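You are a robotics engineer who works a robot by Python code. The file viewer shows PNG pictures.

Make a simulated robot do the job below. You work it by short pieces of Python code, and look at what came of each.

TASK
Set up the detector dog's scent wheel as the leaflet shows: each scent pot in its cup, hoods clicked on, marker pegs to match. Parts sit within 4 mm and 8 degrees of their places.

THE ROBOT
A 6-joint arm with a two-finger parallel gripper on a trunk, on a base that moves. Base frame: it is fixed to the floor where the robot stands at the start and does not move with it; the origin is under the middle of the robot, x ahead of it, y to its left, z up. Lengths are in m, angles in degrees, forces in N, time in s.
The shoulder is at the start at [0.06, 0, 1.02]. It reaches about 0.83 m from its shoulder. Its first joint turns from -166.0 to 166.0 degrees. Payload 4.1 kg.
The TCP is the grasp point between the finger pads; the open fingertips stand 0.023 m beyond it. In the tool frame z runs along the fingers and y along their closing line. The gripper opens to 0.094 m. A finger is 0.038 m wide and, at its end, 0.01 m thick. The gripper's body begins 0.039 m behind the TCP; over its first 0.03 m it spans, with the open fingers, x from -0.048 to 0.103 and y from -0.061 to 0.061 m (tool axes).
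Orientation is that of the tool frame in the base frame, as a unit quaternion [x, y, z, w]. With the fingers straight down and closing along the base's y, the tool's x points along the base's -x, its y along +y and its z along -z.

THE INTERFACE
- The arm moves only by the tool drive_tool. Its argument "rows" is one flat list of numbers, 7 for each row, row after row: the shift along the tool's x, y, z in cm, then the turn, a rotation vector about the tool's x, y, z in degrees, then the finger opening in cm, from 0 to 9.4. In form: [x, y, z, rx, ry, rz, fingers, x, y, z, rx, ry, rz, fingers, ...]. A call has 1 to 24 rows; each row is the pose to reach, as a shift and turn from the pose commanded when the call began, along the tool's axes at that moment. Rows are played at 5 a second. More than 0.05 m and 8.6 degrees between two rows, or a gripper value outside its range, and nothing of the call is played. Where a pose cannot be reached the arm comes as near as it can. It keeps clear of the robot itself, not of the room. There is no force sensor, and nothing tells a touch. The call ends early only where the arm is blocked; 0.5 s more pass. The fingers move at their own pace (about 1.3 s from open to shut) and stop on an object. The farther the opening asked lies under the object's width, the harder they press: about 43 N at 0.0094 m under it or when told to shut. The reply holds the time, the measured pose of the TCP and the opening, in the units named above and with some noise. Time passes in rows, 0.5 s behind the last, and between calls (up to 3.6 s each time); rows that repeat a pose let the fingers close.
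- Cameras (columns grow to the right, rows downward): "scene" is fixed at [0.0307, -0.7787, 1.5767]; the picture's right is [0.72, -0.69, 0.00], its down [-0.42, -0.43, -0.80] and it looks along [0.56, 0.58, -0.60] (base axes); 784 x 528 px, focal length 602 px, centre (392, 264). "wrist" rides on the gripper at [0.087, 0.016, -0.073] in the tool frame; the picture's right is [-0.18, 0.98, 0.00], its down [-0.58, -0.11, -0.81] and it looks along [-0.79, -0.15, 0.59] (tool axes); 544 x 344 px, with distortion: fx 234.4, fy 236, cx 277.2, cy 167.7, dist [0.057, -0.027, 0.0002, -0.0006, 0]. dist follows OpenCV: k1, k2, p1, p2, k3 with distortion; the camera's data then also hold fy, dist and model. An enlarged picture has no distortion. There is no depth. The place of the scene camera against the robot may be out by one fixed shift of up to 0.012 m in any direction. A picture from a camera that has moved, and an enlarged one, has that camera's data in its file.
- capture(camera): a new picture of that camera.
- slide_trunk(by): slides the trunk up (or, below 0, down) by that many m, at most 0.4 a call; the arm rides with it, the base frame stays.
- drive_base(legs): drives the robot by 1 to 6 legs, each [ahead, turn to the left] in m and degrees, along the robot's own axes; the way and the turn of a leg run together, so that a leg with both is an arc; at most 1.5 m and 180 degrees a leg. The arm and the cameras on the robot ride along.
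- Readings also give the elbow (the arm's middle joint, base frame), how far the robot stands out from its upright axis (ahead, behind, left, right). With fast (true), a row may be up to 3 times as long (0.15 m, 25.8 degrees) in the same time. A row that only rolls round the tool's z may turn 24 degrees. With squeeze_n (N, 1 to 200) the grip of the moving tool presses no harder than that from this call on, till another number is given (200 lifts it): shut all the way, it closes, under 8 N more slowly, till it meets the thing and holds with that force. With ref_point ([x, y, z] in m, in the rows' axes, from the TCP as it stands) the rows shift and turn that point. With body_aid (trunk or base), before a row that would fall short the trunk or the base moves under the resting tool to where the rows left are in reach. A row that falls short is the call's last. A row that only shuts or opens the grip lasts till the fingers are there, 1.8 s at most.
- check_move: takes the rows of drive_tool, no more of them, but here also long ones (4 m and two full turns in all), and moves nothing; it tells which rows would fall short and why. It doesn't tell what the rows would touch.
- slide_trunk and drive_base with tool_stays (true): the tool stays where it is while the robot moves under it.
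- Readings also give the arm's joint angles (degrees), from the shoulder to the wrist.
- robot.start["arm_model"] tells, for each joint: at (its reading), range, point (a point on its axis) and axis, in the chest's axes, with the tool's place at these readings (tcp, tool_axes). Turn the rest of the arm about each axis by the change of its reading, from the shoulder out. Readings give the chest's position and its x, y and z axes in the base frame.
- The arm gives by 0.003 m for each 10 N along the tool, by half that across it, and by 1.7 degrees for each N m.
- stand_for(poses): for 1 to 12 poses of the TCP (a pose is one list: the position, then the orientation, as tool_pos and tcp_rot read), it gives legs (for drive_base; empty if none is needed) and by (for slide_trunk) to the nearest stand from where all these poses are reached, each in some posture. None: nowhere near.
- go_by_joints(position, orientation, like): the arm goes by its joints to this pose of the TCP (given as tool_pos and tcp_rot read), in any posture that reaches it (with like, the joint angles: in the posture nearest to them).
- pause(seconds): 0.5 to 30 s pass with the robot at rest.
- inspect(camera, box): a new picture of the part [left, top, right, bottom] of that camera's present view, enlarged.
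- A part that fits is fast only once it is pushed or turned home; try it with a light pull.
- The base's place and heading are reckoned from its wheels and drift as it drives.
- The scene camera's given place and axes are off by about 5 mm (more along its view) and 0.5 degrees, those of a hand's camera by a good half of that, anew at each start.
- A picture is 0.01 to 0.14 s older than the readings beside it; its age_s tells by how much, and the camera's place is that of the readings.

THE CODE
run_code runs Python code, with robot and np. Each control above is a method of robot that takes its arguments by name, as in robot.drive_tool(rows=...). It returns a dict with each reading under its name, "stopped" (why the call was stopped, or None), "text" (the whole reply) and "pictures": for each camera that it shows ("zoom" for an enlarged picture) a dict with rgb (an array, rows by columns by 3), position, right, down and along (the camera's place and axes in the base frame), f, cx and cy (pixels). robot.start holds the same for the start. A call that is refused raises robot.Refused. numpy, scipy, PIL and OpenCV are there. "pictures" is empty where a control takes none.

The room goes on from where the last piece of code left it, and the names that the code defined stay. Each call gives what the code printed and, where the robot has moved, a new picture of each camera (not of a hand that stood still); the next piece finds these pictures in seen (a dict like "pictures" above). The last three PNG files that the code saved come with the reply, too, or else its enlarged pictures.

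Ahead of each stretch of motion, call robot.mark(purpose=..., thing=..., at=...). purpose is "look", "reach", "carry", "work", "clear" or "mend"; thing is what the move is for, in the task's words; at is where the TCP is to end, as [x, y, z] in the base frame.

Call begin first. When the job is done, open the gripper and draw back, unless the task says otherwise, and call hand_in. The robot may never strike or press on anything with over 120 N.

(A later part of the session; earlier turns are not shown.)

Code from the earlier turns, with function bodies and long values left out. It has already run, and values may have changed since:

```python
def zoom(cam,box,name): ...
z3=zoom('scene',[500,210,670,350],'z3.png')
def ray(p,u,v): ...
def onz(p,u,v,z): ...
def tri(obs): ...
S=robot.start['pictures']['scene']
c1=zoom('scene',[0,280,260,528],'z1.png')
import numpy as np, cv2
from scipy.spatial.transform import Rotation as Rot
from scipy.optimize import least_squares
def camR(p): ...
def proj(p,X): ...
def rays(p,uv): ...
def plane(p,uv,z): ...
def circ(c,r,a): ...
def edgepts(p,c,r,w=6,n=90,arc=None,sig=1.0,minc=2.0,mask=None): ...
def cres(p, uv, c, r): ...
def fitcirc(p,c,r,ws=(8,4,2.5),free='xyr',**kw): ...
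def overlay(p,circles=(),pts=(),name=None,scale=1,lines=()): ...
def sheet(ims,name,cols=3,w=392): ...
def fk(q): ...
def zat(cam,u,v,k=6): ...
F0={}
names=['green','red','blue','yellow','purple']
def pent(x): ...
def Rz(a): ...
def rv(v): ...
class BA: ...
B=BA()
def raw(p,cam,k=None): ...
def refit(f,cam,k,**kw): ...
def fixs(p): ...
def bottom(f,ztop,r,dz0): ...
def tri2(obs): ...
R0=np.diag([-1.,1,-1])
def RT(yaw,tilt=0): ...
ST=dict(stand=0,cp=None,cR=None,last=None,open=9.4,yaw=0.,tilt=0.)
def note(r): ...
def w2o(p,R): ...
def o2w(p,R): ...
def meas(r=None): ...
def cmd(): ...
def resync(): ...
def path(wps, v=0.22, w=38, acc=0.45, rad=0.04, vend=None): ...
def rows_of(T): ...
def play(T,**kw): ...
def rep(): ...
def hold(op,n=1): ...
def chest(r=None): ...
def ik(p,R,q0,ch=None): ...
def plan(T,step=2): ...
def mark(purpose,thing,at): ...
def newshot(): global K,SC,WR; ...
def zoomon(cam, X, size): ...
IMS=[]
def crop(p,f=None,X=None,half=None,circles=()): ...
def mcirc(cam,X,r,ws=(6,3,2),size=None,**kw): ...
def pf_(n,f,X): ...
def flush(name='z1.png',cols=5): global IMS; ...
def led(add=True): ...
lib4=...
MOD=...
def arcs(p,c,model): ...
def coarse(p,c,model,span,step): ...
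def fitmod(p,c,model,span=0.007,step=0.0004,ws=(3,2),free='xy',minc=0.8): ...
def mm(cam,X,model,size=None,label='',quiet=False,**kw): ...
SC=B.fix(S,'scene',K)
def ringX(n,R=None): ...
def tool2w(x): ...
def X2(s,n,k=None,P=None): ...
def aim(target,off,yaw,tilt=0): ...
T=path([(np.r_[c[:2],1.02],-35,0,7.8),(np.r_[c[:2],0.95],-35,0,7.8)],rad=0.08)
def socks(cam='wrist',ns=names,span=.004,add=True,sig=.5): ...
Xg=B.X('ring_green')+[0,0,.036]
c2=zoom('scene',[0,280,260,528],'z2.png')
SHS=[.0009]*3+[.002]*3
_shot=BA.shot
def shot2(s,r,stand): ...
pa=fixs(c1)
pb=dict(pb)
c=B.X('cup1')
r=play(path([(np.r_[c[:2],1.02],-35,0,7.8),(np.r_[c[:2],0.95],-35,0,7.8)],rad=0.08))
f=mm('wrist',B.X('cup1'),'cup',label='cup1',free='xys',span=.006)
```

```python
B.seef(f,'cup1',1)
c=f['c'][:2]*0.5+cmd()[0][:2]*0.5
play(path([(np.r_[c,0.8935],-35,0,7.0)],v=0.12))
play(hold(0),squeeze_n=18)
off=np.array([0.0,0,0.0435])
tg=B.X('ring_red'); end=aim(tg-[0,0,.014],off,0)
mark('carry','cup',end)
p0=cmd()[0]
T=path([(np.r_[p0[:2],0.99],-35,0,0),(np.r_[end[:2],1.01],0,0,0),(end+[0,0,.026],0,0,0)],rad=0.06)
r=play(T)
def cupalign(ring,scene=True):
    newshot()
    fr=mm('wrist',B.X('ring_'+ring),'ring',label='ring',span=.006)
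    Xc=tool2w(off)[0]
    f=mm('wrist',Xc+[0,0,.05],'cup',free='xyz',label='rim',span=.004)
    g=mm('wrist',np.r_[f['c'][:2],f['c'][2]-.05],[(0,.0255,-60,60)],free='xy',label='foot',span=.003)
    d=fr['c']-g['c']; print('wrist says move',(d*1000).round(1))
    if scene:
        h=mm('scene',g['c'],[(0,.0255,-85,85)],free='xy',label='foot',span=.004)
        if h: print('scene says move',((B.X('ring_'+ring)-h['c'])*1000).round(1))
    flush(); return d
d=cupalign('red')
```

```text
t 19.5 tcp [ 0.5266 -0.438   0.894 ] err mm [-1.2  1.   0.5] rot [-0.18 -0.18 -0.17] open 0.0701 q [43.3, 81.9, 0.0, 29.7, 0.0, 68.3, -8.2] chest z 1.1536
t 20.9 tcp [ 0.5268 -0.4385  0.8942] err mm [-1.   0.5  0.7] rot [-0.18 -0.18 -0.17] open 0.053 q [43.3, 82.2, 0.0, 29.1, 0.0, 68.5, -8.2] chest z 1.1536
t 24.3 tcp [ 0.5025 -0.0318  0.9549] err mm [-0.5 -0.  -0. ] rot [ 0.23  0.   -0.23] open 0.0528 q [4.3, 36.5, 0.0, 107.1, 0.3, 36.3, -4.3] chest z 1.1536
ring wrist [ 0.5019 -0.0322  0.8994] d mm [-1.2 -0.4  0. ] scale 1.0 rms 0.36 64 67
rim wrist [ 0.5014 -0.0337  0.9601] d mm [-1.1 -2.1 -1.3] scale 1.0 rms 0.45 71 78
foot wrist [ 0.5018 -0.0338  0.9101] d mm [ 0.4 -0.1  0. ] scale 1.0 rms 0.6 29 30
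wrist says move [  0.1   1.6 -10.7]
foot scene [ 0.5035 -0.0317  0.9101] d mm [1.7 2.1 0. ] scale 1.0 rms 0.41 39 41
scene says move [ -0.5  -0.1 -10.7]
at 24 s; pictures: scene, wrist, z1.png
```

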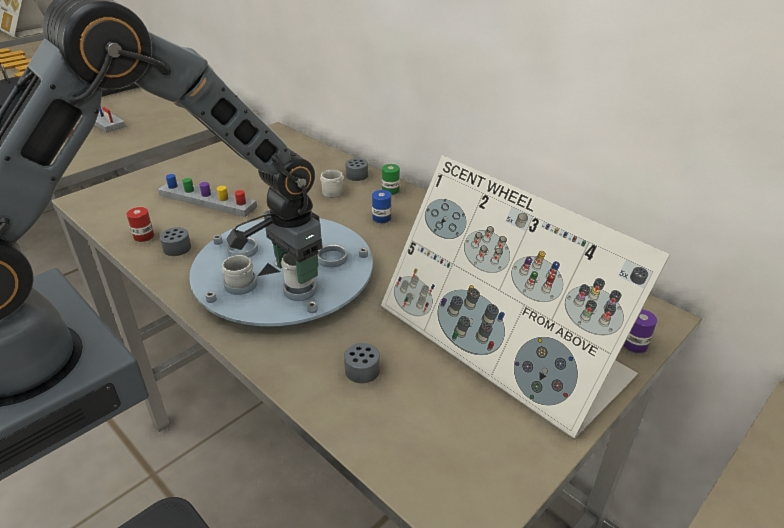

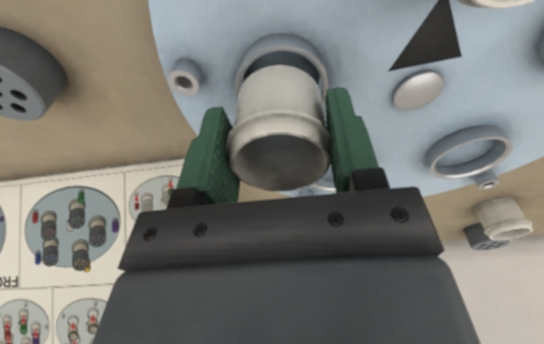

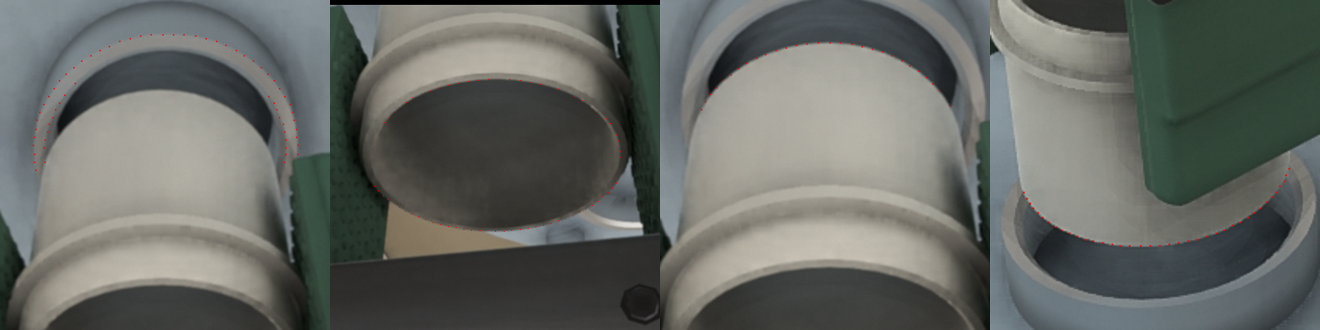

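```python
def lower(dxy,dz,over=.002,v=.035):
    p0=cmd()[0]; d=np.r_[dxy[:2],0]
    return play(path([(p0+d-[0,0,.005],ST['yaw'],ST['tilt'],ST['open']),(p0+d+[0,0,dz-over],ST['yaw'],ST['tilt'],ST['open'])],v=v,rad=0.003))
lower([-.0001,.0011],-.0247)
newshot()
f=mm('wrist',B.X('ring_red')+[0,0,.036],'cup',free='xyz',label='rim',span=.004); flush()
```

```text
t 25.6 tcp [ 0.5022 -0.0314  0.9292] err mm [-0.7 -0.7  1. ] rot [ 0.11 -0.11 -0.23] open 0.0528 q [4.1, 40.1, 0.0, 106.6, 0.2, 33.2, -4.1] chest z 1.1536
rim wrist [ 0.5029 -0.032   0.9342] d mm [-0.2 -0.2 -1.2] scale 1.0 rms 0.34 70 78
at 26 s; pictures: scene, wrist, z1.png
```

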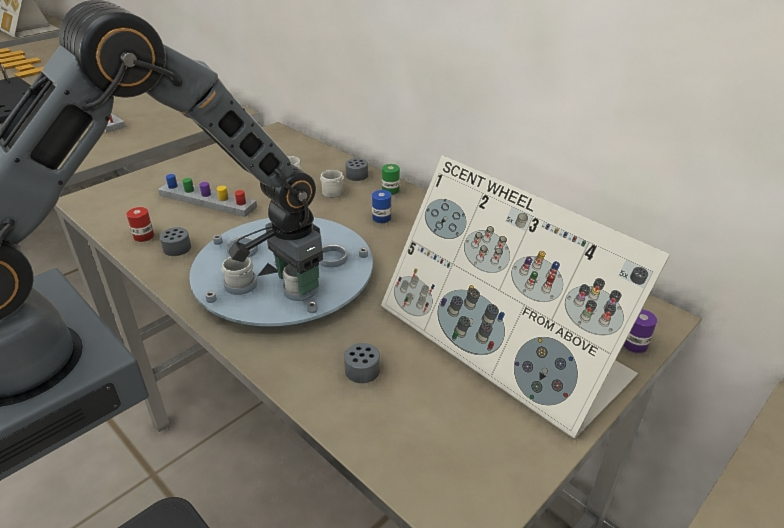

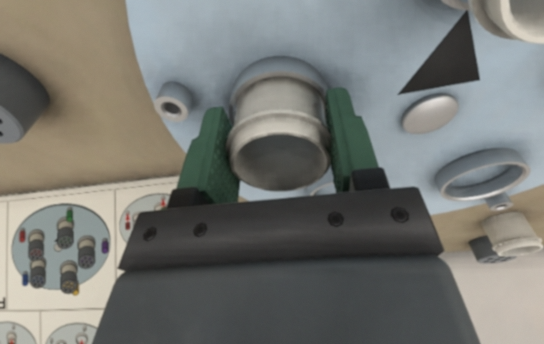

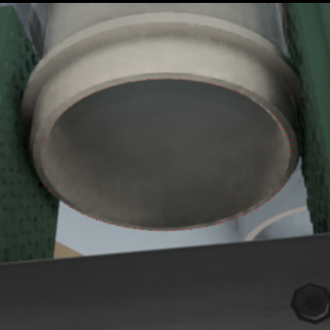

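```python
p0=cmd()[0]
mark('clear','cup',p0+[0,0,.07])
play(hold(7.6))
mark('reach','cup',[.826,-.073,.894])
T=path([(p0+[0,0,.075],-10,0,7.8),([.616,-.06,1.09],-90,0,7.8)],rad=0.05)
play(T)
def drive(legs,**kw):
    r0=ST['last']; r=note(robot.drive_base(legs=legs,**kw)); print({k:r[k] for k in ['t','stopped','robot x, y, heading','tool_pos','chest position']})
    if r['stopped']: print(r['text'])
    i=ST['stand']; ST['stand']=max(int(k[5:]) for k in B.par if k.startswith('stand'))+1; j=ST['stand']
    B.add('stand%d'%j,B.par['stand%d'%i].copy(),[.015,.015,.03])
    if not kw.get('tool_stays'):
        a,b=r0['robot x, y, heading'],r['robot x, y, heading']; dh=b[2]-a[2]; R=Rz(np.radians(dh))
        ST['cp']=R@(ST['cp']-np.r_[a[:2],0])+np.r_[b[:2],0]; ST['cR']=R@ST['cR']; ST['yaw']+=dh
    rep(); return r
r=drive([[0.21,0]])
newshot()
```

```text
t 26.6 tcp [ 0.5026 -0.033   0.9278] err mm [-0.3 -2.3 -0.4] rot [ 0.11 -0.11 -0.34] open 0.0761 q [4.1, 40.2, 0.0, 106.6, 0.2, 33.0, -4.0] chest z 1.1536
t 30.2 tcp [ 0.616  -0.0607  1.0898] err mm [ 0.  -0.7 -0.2] rot [-0.    0.16  0.  ] open 0.0779 q [6.3, 41.7, 0.0, 70.7, 0.1, 67.8, 83.8] chest z 1.1536
{'t': 31.7, 'stopped': None, 'robot x, y, heading': [0.2154, -0.0019, 0.0], 'tool_pos': [0.8315, -0.0621, 1.0882], 'chest position': [0.2154, 0.0009, 1.1531]}
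t 31.7 tcp [ 0.8315 -0.0621  1.0882] err mm [-0.2  0.9 -1.8] rot [ 0.08  0.4  -0.14] open 0.0779 q [6.3, 41.7, 0.0, 70.6, 0.1, 67.9, 83.7] chest z 1.1531
at 32 s; pictures: scene, wrist
```

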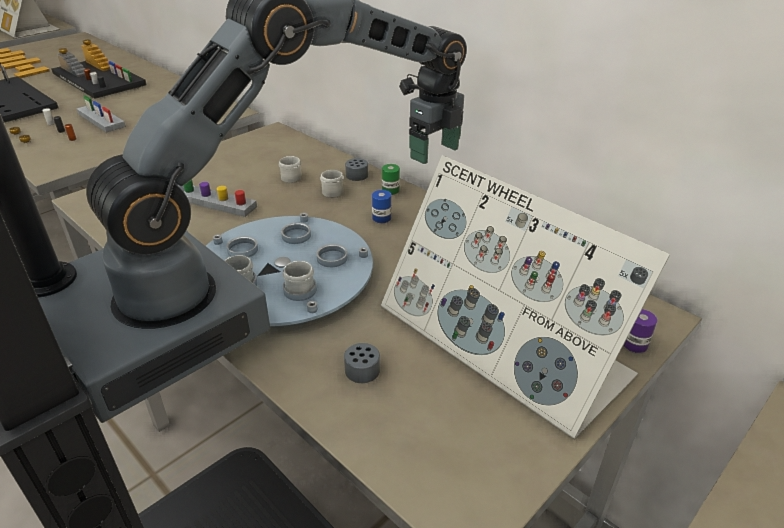

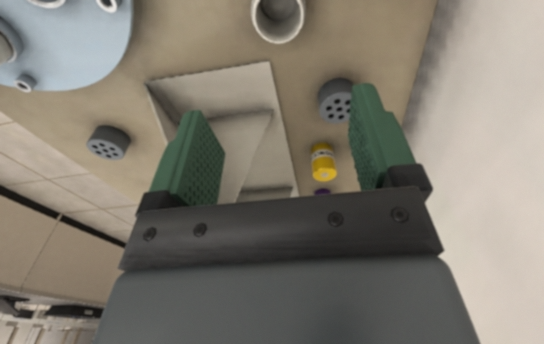

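```python
socks(ns=['red','blue'],span=.012)
f=mm('wrist',B.X('hoodC'),[(0,.0047,0,359),(0,.029,100,260)],label='hoodC',free='xy',span=.014); 
f=mm('wrist',f['c'],'hole',label='hoodC',free='xys',span=.002); B.seef(f,'hoodC',.5)
f=mm('wrist',B.X('cup5'),'cup',label='cup5',free='xys',span=.012); B.seef(f,'cup5',1)
flush()
B.solve(); B.show('stand1','cup5')
WR=B.fix(WR|dict(zip(['position','right','down','along'],[WR['raw'][0],*WR['raw'][1].T])),'wrist',K)
e1=B.fix(zoom('wrist',[130,40,430,230],'z2.png'),'wrist',K)
e2=B.fix(zoom('wrist',[280,60,450,210],'z3.png'),'wrist',K)
```

```text
red wrist [ 0.4894 -0.0905  0.8994] d mm [4.2 1.3 0. ] scale 0.9935 rms 0.22 88 88
blue wrist [ 0.6668 -0.0281  0.8994] d mm [3.8 1.  0. ] scale 0.9959 rms 0.11 49 49
   not used
hoodC wrist [ 0.4776 -0.235   0.8851] d mm [3.3 1.2 0. ] scale 1.0 rms 0.2 90 107
hoodC wrist [ 0.4775 -0.2351  0.8851] d mm [-0.  -0.1  0. ] scale 0.9926 rms 0.14 89 89
cup5 wrist [ 0.8279 -0.0716  0.8995] d mm [3.8 0.2 0. ] scale 1.0016 rms 0.48 43 54
rms 0.79 bad [('scene', 5, 'T:led', [-0.5, -6.5])]
stand1 [-0.0042 -0.0015  0.0033] +- [0.0017 0.0014 0.0028]
cup5 [ 0.8241 -0.072 ] +- [0.0011 0.0009]
at 32 s; pictures: z1.png, z2.png, z3.png
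```

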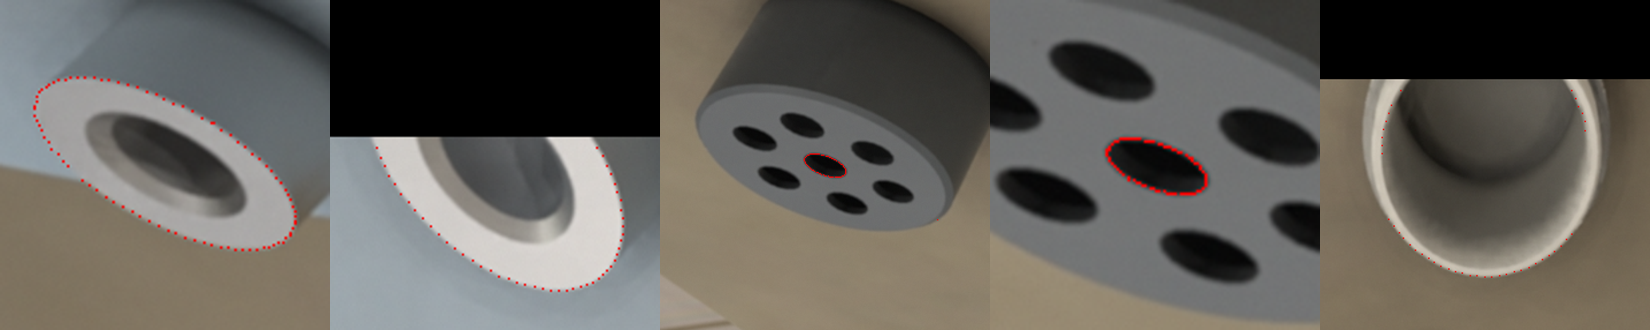

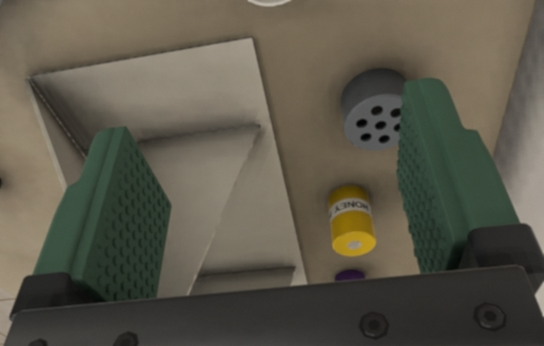

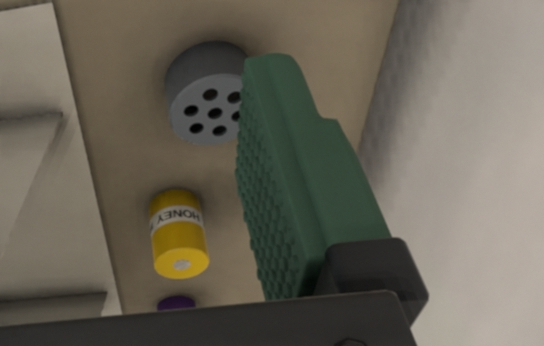

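```python
def refix():
    global WR,SC
    q=dict(WR); q.update(position=WR['raw'][0],right=WR['raw'][1][:,0],down=WR['raw'][1][:,1],along=WR['raw'][1][:,2]); WR=B.fix(q,'wrist',K); SC=B.fix(S,'scene',K)
refix()
X=plane(e2,(215,113),.8851)[0]; f=mm('wrist',X,'hole',label='hoodD',free='xys',span=.002); B.lm('hoodD',f['c'],'z_hood'); B.seef(f,'hoodD',.5)
MOD['dot']=[(0,.007,0,359)]
X=plane(e2,(182,265),.914)[0]; f=mm('wrist',X,'dot',label='yellow',free='xys',span=.002); B.lm('yellow',f['c'],'z_pot'); B.seef(f,'yellow',.7)
for n,uv in dict(red=(137.5,212),blue=(381.5,194),green=(391.5,167.5)).items():
    p=fixs(F0[n]['p']); X=plane(p,proj(F0[n]['p'],F0[n]['c']),.914)[0]; f=fitmod(p,X,MOD['dot'],free='xys',span=.003); print(n,f['c'],f['s']); IMS.append(crop(p,f)); B.lm(n,f['c'],'z_pot'); B.seef(f,n,.7)
X=plane(fixs(z3),(614,404),.914)[0]; f=mm('scene',X,'dot',label='purple',free='xys',span=.003); B.lm('purple',f['c'],'z_pot'); B.seef(f,'purple',.7)
for n in ['hoodA','hoodB']:
    p=fixs(F0[n]['p']); X=plane(p,proj(F0[n]['p'],F0[n]['c']),.8851)[0]; f=fitmod(p,X,MOD['hole'],free='xys',span=.003); print(n,f['c'],f['s']); IMS.append(crop(p,f)); B.lm(n,f['c'],'z_hood'); B.seef(f,n,.7)
B.prior['z_pot']=(np.array([.9135]),np.array([.001]))
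B.solve(); B.show('hoodA','hoodB','hoodD','red','blue','green','yellow','purple','z_pot')
print('foot',plane(e1,[(253,39),(30,77),(260,126),(294,267)],.853))
print('table far edge',plane(e1,[(535,5),(495,155)],.85))
print('finger shadow',plane(WR,[(350,110),(352,160),(362,190),(410,130),(385,105)],.87))
flush()
g1=B.fix(zoom('scene',[0,150,380,528],'z2.png'),'scene',K)
```

```text
hoodD wrist [ 0.891  -0.2155  0.8851] d mm [ 0.  -0.3  0. ] scale 1.0147 rms 0.12 89 89
yellow wrist [ 0.8632 -0.3442  0.914 ] d mm [-0.1  0.5  0. ] scale 0.9951 rms 0.26 89 89
red [0.3947 0.396  0.914 ] 0.9959808825831256
blue [0.8241 0.0884 0.914 ] 0.9934122624493129
green [0.9296 0.1681 0.914 ] 0.9891220602739034
purple scene [ 0.8578 -0.522   0.914 ] d mm [-0.   0.2  0. ] scale 0.9899 rms 0.12 89 89
hoodA [0.4261 0.3058 0.8851] 1.0005535779628145
hoodB [0.9239 0.288  0.8851] 0.9877715663537555
rms 0.73 bad [('scene', 5, 'T:led', [-0.5, -6.5])]
hoodA [0.4261 0.3058] +- [0.001  0.0012]
hoodB [0.9239 0.288 ] +- [0.0016 0.0015]
hoodD [ 0.891  -0.2155] +- [0.0012 0.0011]
red [0.395  0.3968] +- [0.0012 0.0025]
blue [0.8247 0.0891] +- [0.0017 0.0019]
green [0.9303 0.1688] +- [0.002  0.0021]
yellow [ 0.8632 -0.3449] +- [0.0012 0.0023]
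purple [ 0.8584 -0.5218] +- [0.0018 0.0012]
z_pot [0.9135] +- [0.001]
foot [[ 0.7991 -0.1412  0.853 ]
 [ 0.6114 -0.1398  0.853 ]
 [ 0.7877 -0.2247  0.853 ]
 [ 0.7847 -0.4756  0.853 ]]
table far edge [[ 1.0031 -0.1549  0.85  ]
 [ 1.009  -0.3055  0.85  ]]
finger shadow [[ 0.9102 -0.2331  0.87  ]
 [ 0.9219 -0.3654  0.87  ]
 [ 0.9531 -0.4905  0.87  ]
 [ 1.0134 -0.2975  0.87  ]
 [ 0.9622 -0.2334  0.87  ]]
at 32 s; pictures: z1.png, z2.png
```

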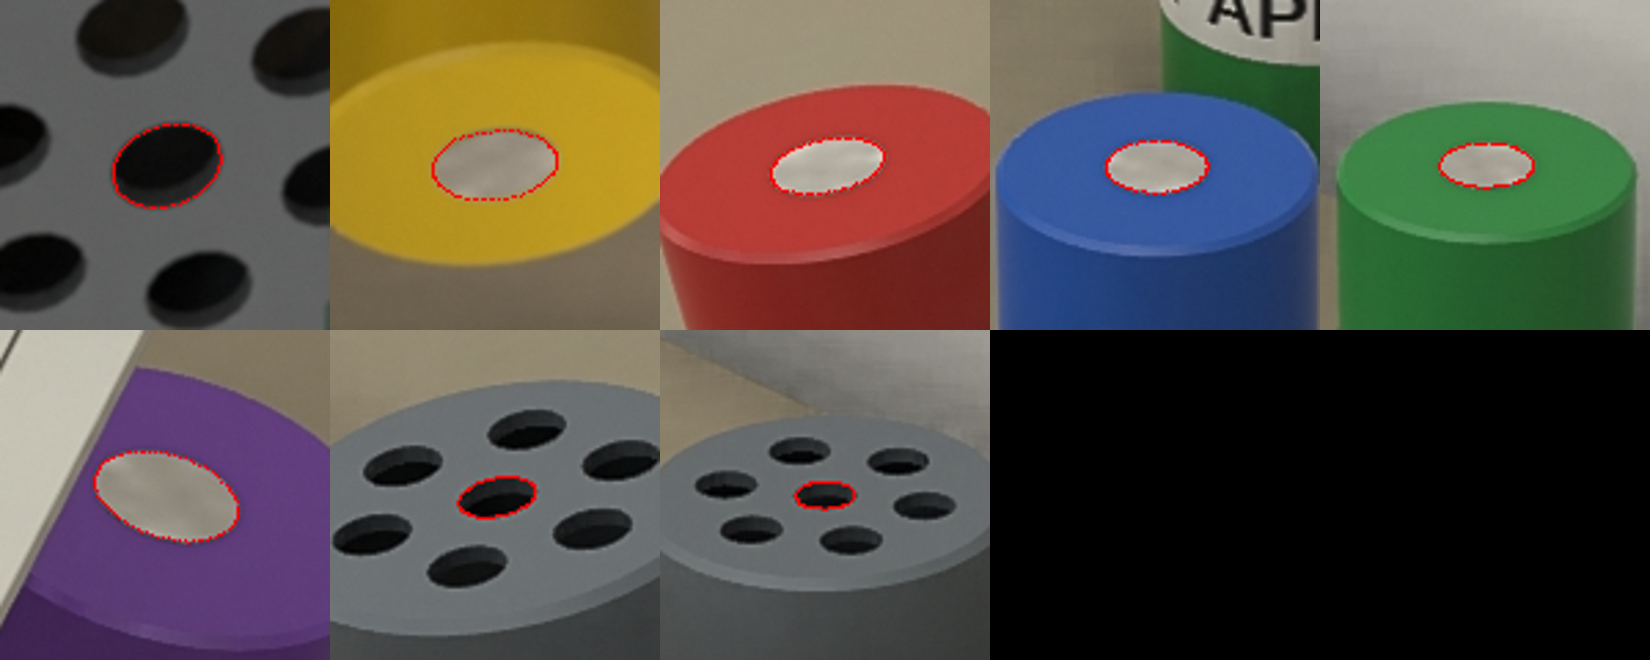

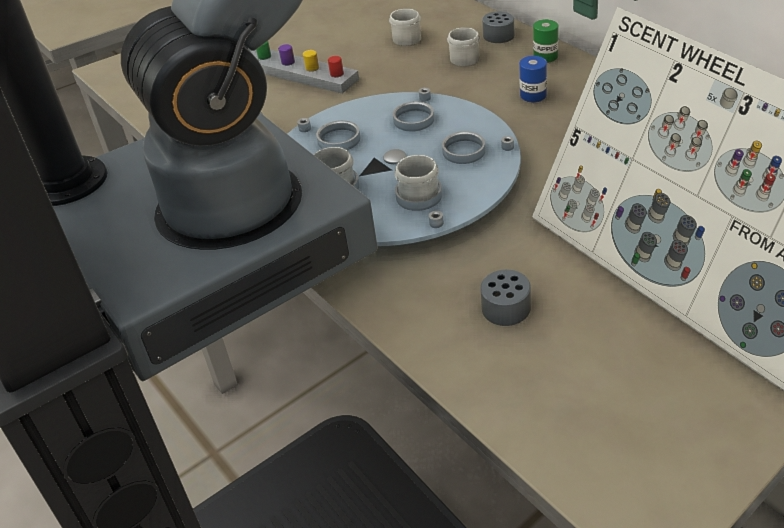

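```python
c=B.X('cup5')
mark('reach','cup',np.r_[c[:2],0.8935])
T=path([(np.r_[c[:2],1.0],-90,0,7.8),(np.r_[c[:2],0.8935],-90,0,7.6)],rad=0.04,v=.18,vend=(.07,.05))
play(T)
newshot()
f=mm('wrist',B.X('cup5'),'cup',label='cup5',free='xyz',span=.005); tp,tR=meas(); print('in tool',tR.T@(f['c']-tp)); flush()
```

```text
t 34.1 tcp [ 0.8233 -0.0698  0.8932] err mm [-0.9  2.2 -0.3] rot [0.16 0.32 0.11] open 0.0768 q [7.1, 60.1, 0.0, 73.5, 0.1, 46.8, 82.8] chest z 1.1524
cup5 wrist [ 0.825  -0.0729  0.8997] d mm [ 0.8 -0.9  0.1] scale 1.0 rms 0.3 64 73
in tool [-0.0031  0.0017 -0.0065]
at 34 s; pictures: scene, wrist, z1.png
```

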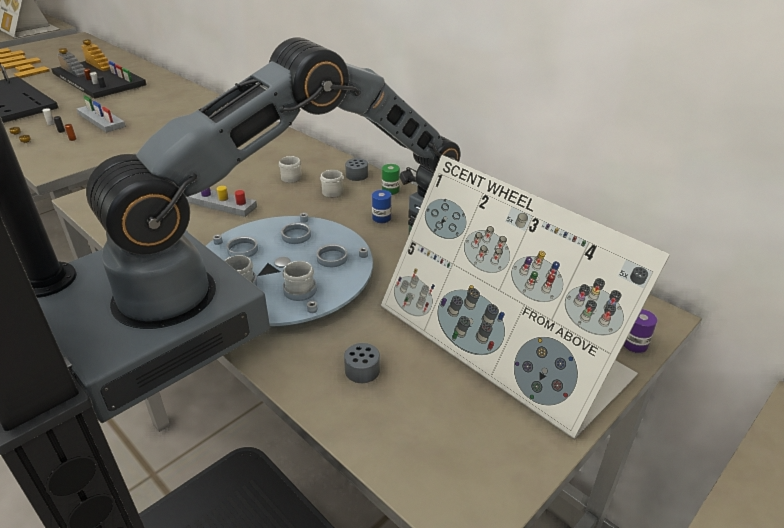

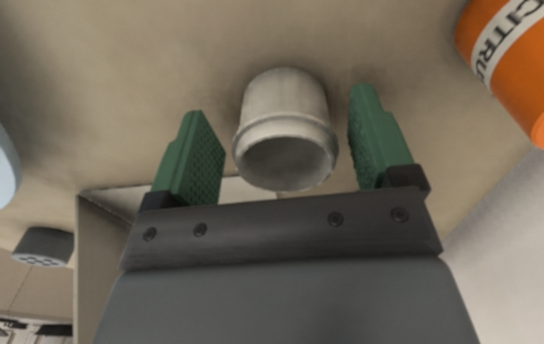

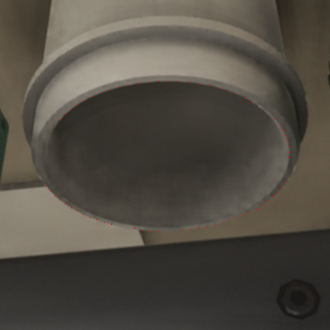

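```python
play(hold(0),squeeze_n=18)
off=np.array([-0.003,0,0.0435])
yaw=-50; end=aim(B.X('ring_blue')-[0,0,.014],off,yaw)
mark('carry','cup',end)
p0=cmd()[0]
T=path([(np.r_[p0[:2],0.94],-90,0,0),([.79,-.04,.995],-90,0,0),(np.r_[end[:2],1.0],yaw,0,0),(end+[0,0,.026],yaw,0,0)],rad=0.04)
r=play(T)
d=cupalign('blue')
```

```text
t 36.1 tcp [ 0.8228 -0.0702  0.893 ] err mm [-1.4  1.8 -0.5] rot [-0.    0.49  0.03] open 0.0532 q [7.2, 60.1, 0.0, 73.7, 0.1, 46.7, 82.8] chest z 1.1524
t 38.7 tcp [0.6066 0.0106 0.957 ] err mm [-3.   2.   2.2] rot [0.35 0.22 0.13] open 0.0532 q [-1.8, 24.4, 0.0, 130.5, 1.1, 25.3, 50.9] chest z 1.1524
ring wrist [0.6134 0.0008 0.8993] d mm [ 1.8 -5.4  0. ] scale 1.0 rms 0.61 39 72
rim wrist [0.6071 0.011  0.9622] d mm [-1.3  2.5 -1.2] scale 1.0 rms 0.35 45 56
foot wrist [0.6081 0.0094 0.9122] d mm [ 1.  -1.6  0. ] scale 1.0 rms 0.48 29 30
wrist says move [  5.2  -8.6 -12.9]
foot scene [0.6107 0.0093 0.9122] d mm [ 2.6 -0.1  0. ] scale 1.0 rms 0.42 41 42
scene says move [  0.8  -3.  -12.9]
at 39 s; pictures: scene, wrist, z1.png
```

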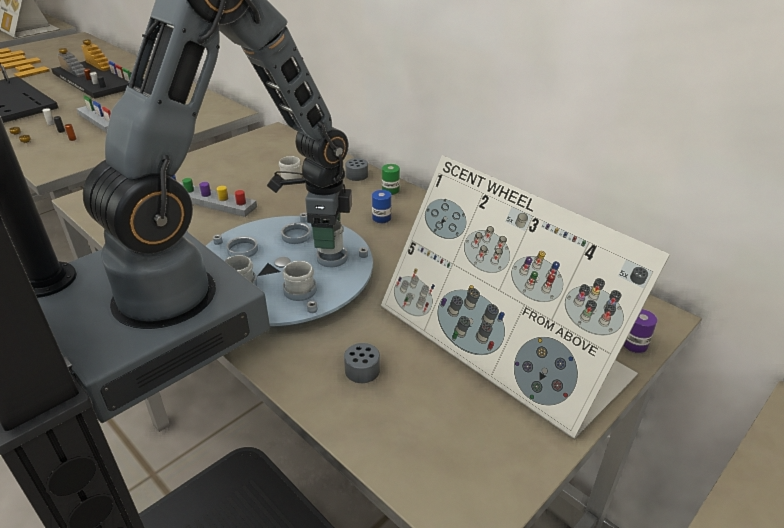

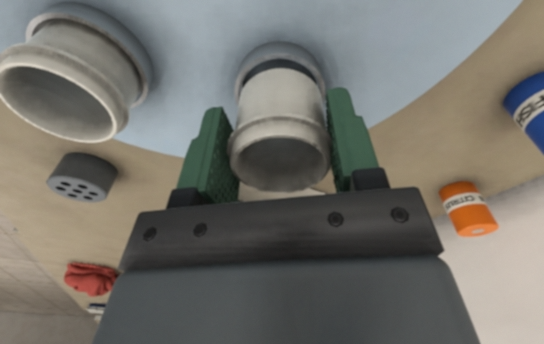

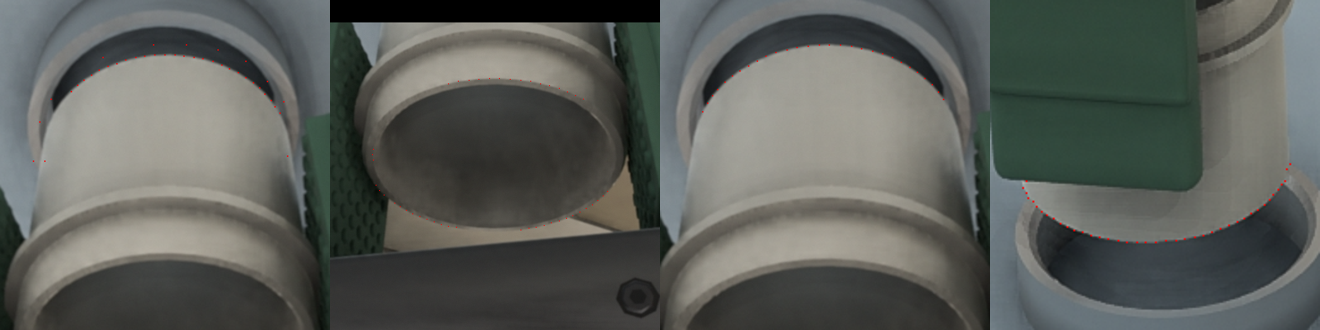

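```python
MOD['ring']=[(0,.0279,-80,80),(0,.0304,-80,80),(-.014,.0304,-55,55)]
MOD['cupheld']=[(0,.0234,-70,70),(0,.0250,-70,70),(0,.0250,130,230),(-.05,.0255,-55,55)]
def newshot():
    global K,SC,WR
    r=note(robot.capture(camera='wrist'))
    K=B.shot(r,ST['stand']); WR=B.fix(r['pictures']['wrist'],'wrist',K); SC=B.fix(S,'scene',K)
    return r
def cupalign(ring,scene=True):
    newshot(); rep()
    fr=mm('wrist',B.X('ring_'+ring),'ring',label='ring',span=.005)
    Xc=tool2w(off)[0]
    f=mm('wrist',Xc+[0,0,.05],'cupheld',free='xyz',label='rim',span=.004,size=.05,ws=(2.5,2))
    g=mm('wrist',np.r_[f['c'][:2],f['c'][2]-.05],[(0,.0255,-60,60)],free='xy',label='foot',span=.003)
    d=fr['c']-g['c']; print('wrist says move',(d*1000).round(1))
    if scene:
        h=mm('scene',g['c'],[(0,.0255,-85,85)],free='xy',label='foot',span=.004)
        if h: print('scene says move',((B.X('ring_'+ring)-h['c'])*1000).round(1))
    flush(); return d
d=cupalign('blue')
```

```text
Traceback (most recent call last):
  File "code36", line 20, in <module>
    d=cupalign('blue')
  File "code36", line 10, in cupalign
    newshot(); rep()
    ~~~~~~~^^
  File "code36", line 7, in newshot
    K=B.shot(r,ST['stand']); WR=B.fix(r['pictures']['wrist'],'wrist',K); SC=B.fix(S,'scene',K)
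  File "code28", line 6, in shot2
    k=_shot(s,r,stand); s.prior['shot%d'%k]=(np.zeros(6),np.array(SHS)); return k
KeyError: 'tool_pos'
at 39 s; pictures: none, as the robot has not moved
```

```python
seenk={}
for o in B.obs:
    if o['cam']=='wrist': seenk[o['shot']]=o['raw']
for k,(p,R) in seenk.items():
    sh=B.shots[k]; print(k,(sh['R'].T@(p-sh['p'])*1000).round(1),np.degrees(Rot.from_matrix(sh['R'].T@R).as_rotvec()).round(2))
for i in range(3):
    r=robot.capture(camera='wrist'); w=r['pictures']['wrist']; print(r['text'],w['position'],w['along'],w['age_s'])
print(ST['last'].get('tool_pos'),list(ST['last'].keys()))
```

```text
0 [ 86.5  17.3 -73.2] [-38.86 -46.83  92.37]
1 [ 88.6  16.  -72.1] [-38.77 -46.8   92.38]
3 [ 87.8  16.9 -73.6] [-38.94 -47.    92.12]
5 [ 87.8  16.  -71.6] [-38.54 -46.75  92.21]
6 [ 87.8  16.3 -74.2] [-38.8  -46.75  92.34]
9 [ 88.7  16.5 -73.7] [-38.94 -46.6   92.25]
taken [0.5683 0.0893 1.0294] [ 0.3914 -0.6982 -0.5995] 0.051
taken [0.5683 0.0893 1.0294] [ 0.3914 -0.6982 -0.5995] 0.051
taken [0.5683 0.0893 1.0294] [ 0.3914 -0.6982 -0.5995] 0.051
None ['stopped', 'text', 'taken', 'pictures']
at 39 s; pictures: none, as the robot has not moved
```

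```python
PTC=np.array([.0874,.0163,-.0731]); RTC=Rot.from_matrix([B.shots[k]['R'].T@R for k,(p,R) in seenk.items()]).mean().as_matrix()
def toolfromcam(p,R): Rt=R@RTC.T; return p-Rt@PTC,Rt
for k,(p,R) in seenk.items(): B.shots[k]['p'],B.shots[k]['R']=toolfromcam(p,R)
ST['last']={'t':38.7,'tool_pos':[0.611,0.012,0.957],'tcp_rot':Rot.from_matrix(ST['cR']).as_quat().tolist(),'opening':.0532,'joint angles':[-1.8,24.4,0,130.5,1.1,25.3,50.9],'chest position':[.2154,.0009,1.1524],'chest axes':np.eye(3).tolist(),'robot x, y, heading':[0.2154,-0.0019,0.0]}
def newshot():
    global K,SC,WR
    w=robot.capture(camera='wrist')['pictures']['wrist']
    p,R=toolfromcam(np.array(w['position']),camR(w))
    K=B.shot(dict(tool_pos=p,tcp_rot=Rot.from_matrix(R).as_quat()),ST['stand']); WR=B.fix(w,'wrist',K); SC=B.fix(S,'scene',K)
    pw,Rw=o2w(p,R); cp,cR=cmd(); print('shot',K,'tcp',pw,'err mm',((pw-cp)*1000).round(1),'rot',np.degrees(Rot.from_matrix(Rw@cR.T).as_rotvec()).round(2))
def tnow():
    sh=B.shots[K]; R,t=B.shotT(K); return R@sh['p']+t,R@sh['R']
B.solve(); B.show('sc_p','sc_r','wr_p','wr_r','wheel','led','z_cup','pad','stand1',*['shot%d'%k for k in seenk])
def cupalign(ring,scene=True):
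    newshot()
    fr=mm('wrist',B.X('ring_'+ring),'ring',label='ring',span=.005)
    Xc=tool2w(off)[0]
    f=mm('wrist',Xc+[0,0,.05],'cupheld',free='xyz',label='rim',span=.004,size=.05,ws=(2.5,2))
    g=mm('wrist',np.r_[f['c'][:2],f['c'][2]-.05],[(0,.0255,-60,60)],free='xy',label='foot',span=.003)
    d=fr['c']-g['c']; print('wrist says move',(d*1000).round(1))
    if scene:
        h=mm('scene',g['c'],[(0,.0255,-85,85)],free='xy',label='foot',span=.004)
        if h: print('scene says move',((B.X('ring_'+ring)-h['c'])*1000).round(1))
    flush(); return d
d=cupalign('blue')
```

```text
rms 0.2 bad []
sc_p [-0.0123  0.0012  0.0082] +- [0.0014 0.0012 0.0013]
sc_r [ 0.0118  0.0032 -0.001 ] +- [0.0007 0.0014 0.001 ]
wr_p [ 0.0067  0.0004 -0.0036] +- [0.0004 0.0002 0.0007]
wr_r [-0.0041 -0.0023  0.0026] +- [0.0013 0.0016 0.0011]
wheel [0.5322 0.0628 0.1608 3.1669 0.8994] +- [0.0007 0.0006 0.0003 0.0015 0.0008]
led [ 0.0063 -0.0486 -0.0745] +- [0.0006 0.0007 0.0008]
z_cup [0.8999] +- [0.0009]
pad [0.0186 0.0474 0.0231] +- [0.0002 0.0003 0.0005]
stand1 [-0.0033  0.0004  0.0029] +- [0.0017 0.0014 0.0028]
shot0 [-0.001  -0.0011 -0.0002 -0.0018  0.0008  0.0007] +- [0.0005 0.0005 0.0005 0.001  0.0013 0.0012]
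shot1 [ 0.0007 -0.      0.      0.0003  0.0006  0.0002] +- [0.0006 0.0005 0.0006 0.0019 0.0019 0.002 ]
shot3 [-0.0002 -0.0002 -0.0004  0.0014  0.0008 -0.0008] +- [0.0005 0.0006 0.0004 0.0011 0.0015 0.0013]
shot5 [ 0.0009  0.0003  0.0008  0.0009 -0.0022 -0.0001] +- [0.0005 0.0006 0.0004 0.0012 0.0013 0.0012]
shot6 [ 0.0003  0.0006 -0.0002  0.0002 -0.0004 -0.0001] +- [0.0006 0.0005 0.0006 0.0019 0.0018 0.002 ]
shot9 [-0.      0.      0.0002 -0.0002  0.0004  0.    ] +- [0.0009 0.0009 0.0007 0.0017 0.0017 0.002 ]
shot 12 tcp [0.6083 0.013  0.9554] err mm [-2.1  2.6  0.6] rot [0.51 0.26 0.05]
ring wrist [0.6151 0.0023 0.8994] d mm [ 2.3 -4.8  0. ] scale 1.0 rms 0.62 50 82
rim wrist [0.6109 0.0093 0.9601] d mm [ 0.8 -1.8 -1.8] scale 1.0 rms 0.46 71 90
foot wrist [0.6109 0.0101 0.9101] d mm [0.  0.8 0. ] scale 1.0 rms 0.53 22 29
wrist says move [  4.3  -7.7 -10.7]
foot scene [0.6139 0.0128 0.9101] d mm [3.1 2.8 0. ] scale 1.0 rms 0.38 40 41
scene says move [ -1.1  -5.6 -10.7]
at 39 s; pictures: z1.png
```

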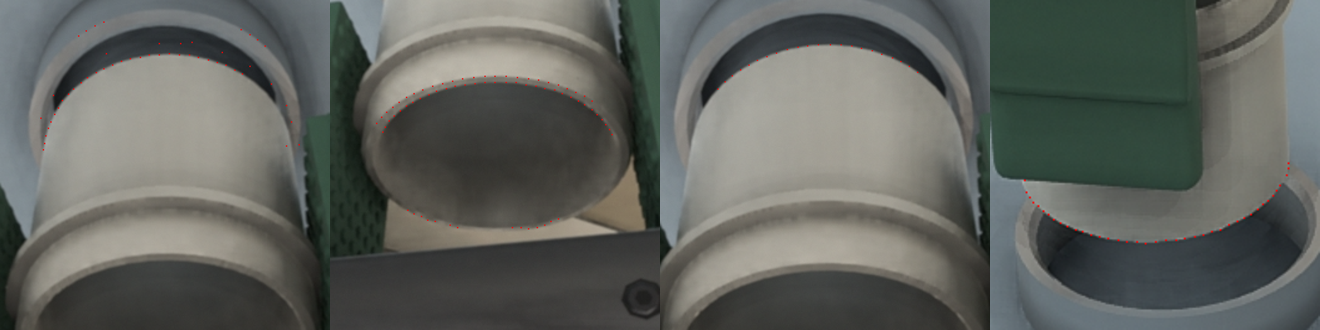

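```python
def cylmask(p,c,r,z0,z1,pad=5):
    a=np.linspace(0,2*np.pi,48); q=np.vstack([proj(p,circ([c[0],c[1],z],r,a)) for z in (z0,z1)])
    m=np.zeros(p['rgb'].shape[:2],np.uint8); cv2.fillConvexPoly(m,cv2.convexHull(np.clip(q,-1e4,1e4).astype(np.int32)),1)
    return cv2.dilate(m,np.ones((2*pad+1,2*pad+1),np.uint8))>0
_edgepts=edgepts
def edgepts(p,c,r,**kw):
    uv=_edgepts(p,c,r,**kw)
    if p.get('excl') is not None and len(uv): uv=uv[~p['excl'][uv[:,1].astype(int),uv[:,0].astype(int)]]
    return uv
src=lib4[lib4.index('def coarse'):lib4.index('def fitmod')].replace("    X=[];N=[]","    if p.get('excl') is not None: gx=gx*~p['excl'][...,None]; gy=gy*~p['excl'][...,None]\n    X=[];N=[]"); exec(src)
def mm(cam,X,model,size=None,label='',quiet=False,excl=None,**kw):
    model=MOD[model] if isinstance(model,str) else model; X=np.array(X,float)
    p=zoomon(cam,X,size or max(m[1] for m in model)*1.3+0.008)
    if p is None: return None
    if excl: p['excl']=cylmask(p,*excl)
    f=fitmod(p,X,model,**kw)
    if f is None: IMS.append(crop(p,X=X,half=100)); print(label,'no fit'); return None
    IMS.append(crop(p,f))
    if not quiet: print(label,cam,f['c'],'d mm',((f['c']-X)*1000).round(1),'scale',round(f['s'],4),'rms',round(f['rms'],2),f['n'],f['N'])
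    return f
def refixp(p):
    q=dict(p); q.update(position=p['raw'][0],right=p['raw'][1][:,0],down=p['raw'][1][:,1],along=p['raw'][1][:,2]); return B.fix(q,p['cam'],p['shot'])
def joint(fs,r,c0):
    ps=[(refixp(f['p']),f['uv']) for f in fs]
    s=least_squares(lambda x:np.concatenate([cres(p,uv,c0+x*1e-3,r) for p,uv in ps]),np.zeros(3),loss='cauchy',f_scale=.7)
    return c0+s.x*1e-3,float(np.sqrt(np.mean(s.fun**2)))
def cupalign(ring,scene=True):
    newshot(); Xc=tool2w(off)[0]
    f=mm('wrist',Xc+[0,0,.05],'cupheld',free='xy',label='rim',span=.004,size=.05,ws=(2.5,2))
    g=mm('wrist',f['c']-[0,0,.05],[(0,.0255,-60,60)],free='xy',label='foot',span=.003)
    fr=mm('wrist',B.X('ring_'+ring),'ring',label='ring',span=.006,excl=(g['c'],.0265,g['c'][2],g['c'][2]+.05))
    d=fr['c']-g['c']; print('wrist says move',(d*1000).round(1))
    if scene:
        h=mm('scene',g['c'],[(0,.0255,-85,85)],free='xy',label='foot',span=.004)
        if h:
            print('scene says move',((B.X('ring_'+ring)-h['c'])*1000).round(1))
    flush(); return d,fr,g,h if scene else None
d,fr,g,h=cupalign('blue')
```

```text
shot 13 tcp [0.6083 0.013  0.9554] err mm [-2.1  2.6  0.6] rot [0.51 0.26 0.05]
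rim wrist [0.6101 0.0109 0.9619] d mm [ 0.  -0.2  0. ] scale 1.0 rms 0.49 64 78
foot wrist [0.6104 0.011  0.9119] d mm [0.4 0.1 0. ] scale 1.0 rms 0.62 29 30
ring wrist [0.6116 0.008  0.8994] d mm [-1.3  0.8  0. ] scale 1.0 rms 0.29 79 79
wrist says move [  1.2  -3.  -12.5]
foot scene [0.6124 0.0108 0.9119] d mm [ 2.  -0.2  0. ] scale 1.0 rms 0.42 39 42
scene says move [  0.5  -3.6 -12.5]
at 39 s; pictures: z1.png
```

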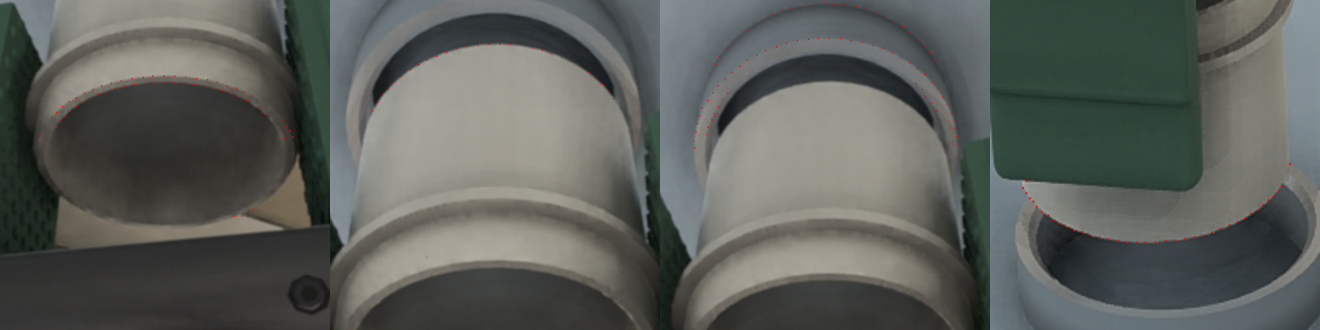

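```python
B.seef(fr,'ring_blue',1.0)
lower([.0009,-.0033],-.0265)
newshot()
f=mm('wrist',B.X('ring_blue')+[0,0,.036],'cupheld',free='xy',label='rim',span=.004,size=.05); flush()
p=zoomon('scene',B.X('ring_blue')+[0,0,.02],.05); overlay(p,name='z2.png')
```

```text
t 40.3 tcp [0.6096 0.0097 0.9288] err mm [-1.7  2.5  2.5] rot [ 0.26  0.01 -0.15] open 0.0531 q [-1.5, 29.3, 0.0, 129.6, 0.6, 21.1, 51.2] chest z 1.1525
shot 14 tcp [0.6108 0.0105 0.9294] err mm [-0.6  3.4  3.1] rot [ 0.27  0.04 -0.2 ]
rim wrist [0.6129 0.008  0.9354] d mm [0.  0.8 0. ] scale 1.0 rms 0.52 72 90
at 40 s; pictures: scene, wrist, z1.png, z2.png
```

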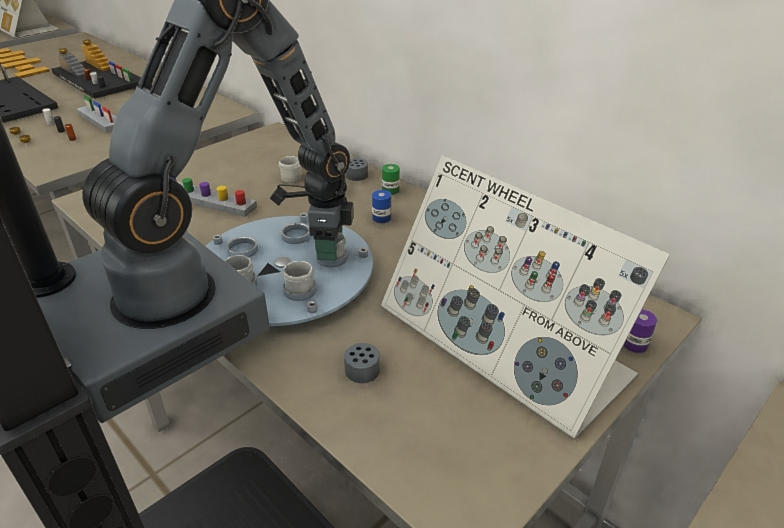

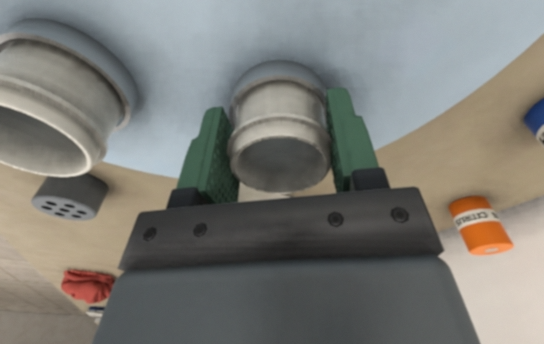

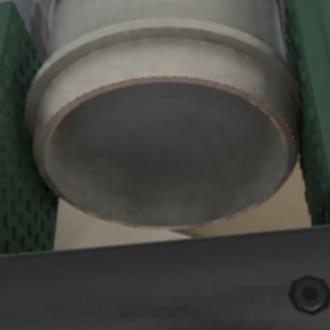

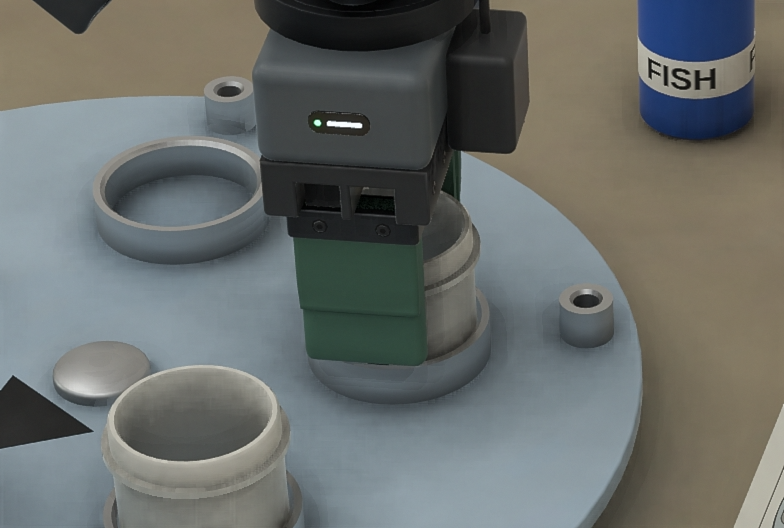

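```python
def recmd(dp,dr=(0,0,0)):
    # the tracked command was off by this much (world mm, deg)
    Rs,_=B.standT(ST['stand']); ST['cp']=ST['cp']+Rs.T@np.array(dp)*1e-3; ST['cR']=rv(np.radians(dr))@ST['cR']
recmd([-1.2,2.3,0])
p0=cmd()[0]
mark('clear','cup',p0+[0,0,.06])
play(hold(7.6))
c=B.X('cup3'); yaw=-20
mark('reach','cup',np.r_[c[:2],0.8935])
T=path([(np.r_[p0[:2],1.0],-50,0,7.8),(np.r_[c[:2],0.99],yaw,0,7.8),(np.r_[c[:2],0.8935],yaw,0,7.6)],rad=0.04,vend=(.08,.04))
plan(T,5)
play(T)
def atcup(n):
    global off
    newshot()
    f=mm('wrist',B.X(n),'cupheld',label=n,free='xy',span=.006,size=.05); tp,tR=tnow(); rim=tR.T@(f['c']-tp); print('rim in tool',rim)
    off=tR.T@(f['c']-[0,0,.05]-tp); off[1]=0; print('off',off); flush(); return f
f=atcup('cup3')
```

```text
t 41.2 tcp [0.61   0.0084 0.9262] err mm [-0.1 -1.1 -0.1] rot [ 0.15  0.06 -0.15] open 0.0761 q [-1.5, 29.6, 0.0, 129.6, 0.5, 20.8, 51.3] chest z 1.1523
0 [  0.61    0.009   0.937 -50.      0.      7.628] [ -2.  28.   0. 130.   0.  22.  52.] 0.0
5 [  0.704   0.121   0.996 -36.759   0.      7.8  ] [-16.  32.   0. 106.   0.  42.  53.] 0.0
10 [  0.822   0.263   0.952 -20.004   0.      7.722] [-26.  64.   0.  54.  -0.  62.  46.] 0.0
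14 [  0.822   0.263   0.894 -20.      0.      7.6  ] [-26.  71.   0.  52.  -0.  58.  46.] 0.0
t 44.8 tcp [0.8238 0.2622 0.8935] err mm [ 1.5 -1.   0. ] rot [0.08 0.45 0.02] open 0.0805 q [-25.3, 71.0, 0.0, 51.2, 0.3, 58.1, 45.3] chest z 1.1524
shot 15 tcp [0.8221 0.2611 0.8945] err mm [-0.2 -2.2  1. ] rot [ 0.05  0.39 -0.06]
cup3 wrist [0.8214 0.2631 0.8999] d mm [-0.9 -0.1  0. ] scale 1.0 rms 0.43 84 87
rim in tool [ 0.0014  0.0017 -0.0054]
off [0.0011 0.     0.0446]
at 45 s; pictures: scene, wrist, z1.png
```

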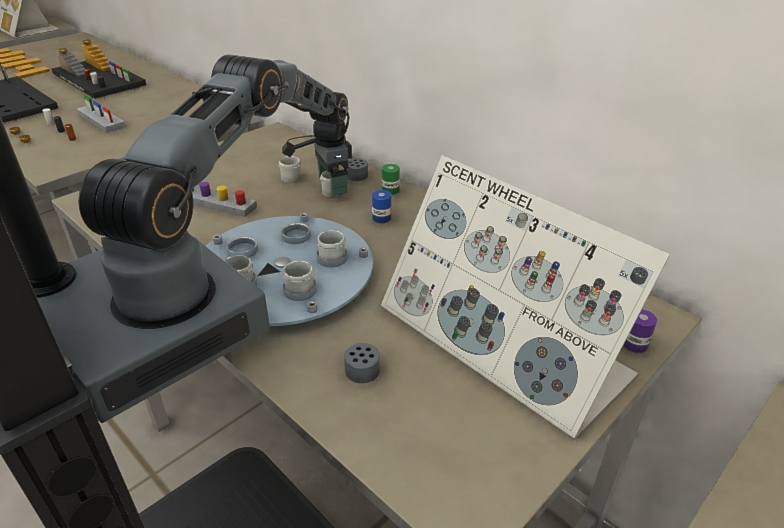

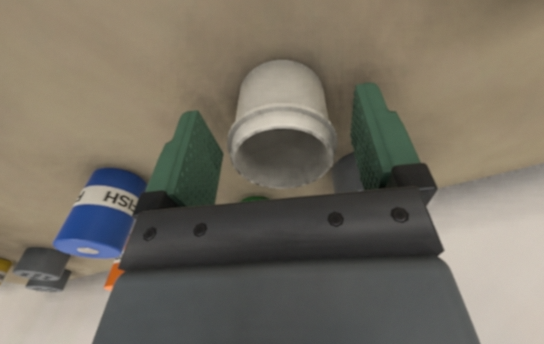

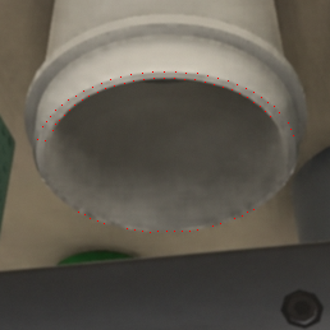

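```python
hE=B.fix(zoom('wrist',[0,232,92,300],'z2.png'),'wrist',K); KE=K
print(proj(hE,B.X('hoodD')), plane(WR,[(46,289)],.8855))
play(hold(0),squeeze_n=18)
yaw=-25; end=aim(B.X('ring_purple')-[0,0,.014],off,yaw)
mark('carry','cup',end)
p0=cmd()[0]
T=path([(np.r_[p0[:2],0.995],-20,0,0),(np.r_[end[:2],1.0],yaw,0,0),(end+[0,0,.026],yaw,0,0)],rad=0.05,v=.2)
plan(T,4); print(robot.check_move(rows=rows_of(T))['text'])
```

```text
[[218.7162 222.1375]] [[ 0.947  -0.3217  0.8855]]
t 46.4 tcp [0.8238 0.2624 0.8934] err mm [ 1.5 -0.8 -0.1] rot [0.08 0.45 0.02] open 0.056 q [-25.4, 71.0, 0.0, 51.1, 0.2, 58.1, 45.4] chest z 1.1524
0 [  0.822   0.263   0.904 -20.      0.      0.   ] [-26.  69.   0.  52.  -0.  58.  46.] 0.0
4 [  0.753   0.24    0.996 -21.078   0.      0.   ] [-27.  45.   0.  82.  -0.  53.  48.] 0.0
8 [  0.604   0.19    0.998 -23.39    0.      0.   ] [-30.  23.   0. 121.  -0.  36.  53.] 0.0
12 [  0.501   0.155   0.964 -25.      0.      0.   ] [-34.  16.   0. 143.  -0.  21.  59.] 0.0
13 [  0.501   0.155   0.956 -25.      0.      0.   ] [-34.  18.   0. 143.  -0.  19.  59.] 0.0
every row is in reach
at 46 s; pictures: scene, wrist, z2.png
```

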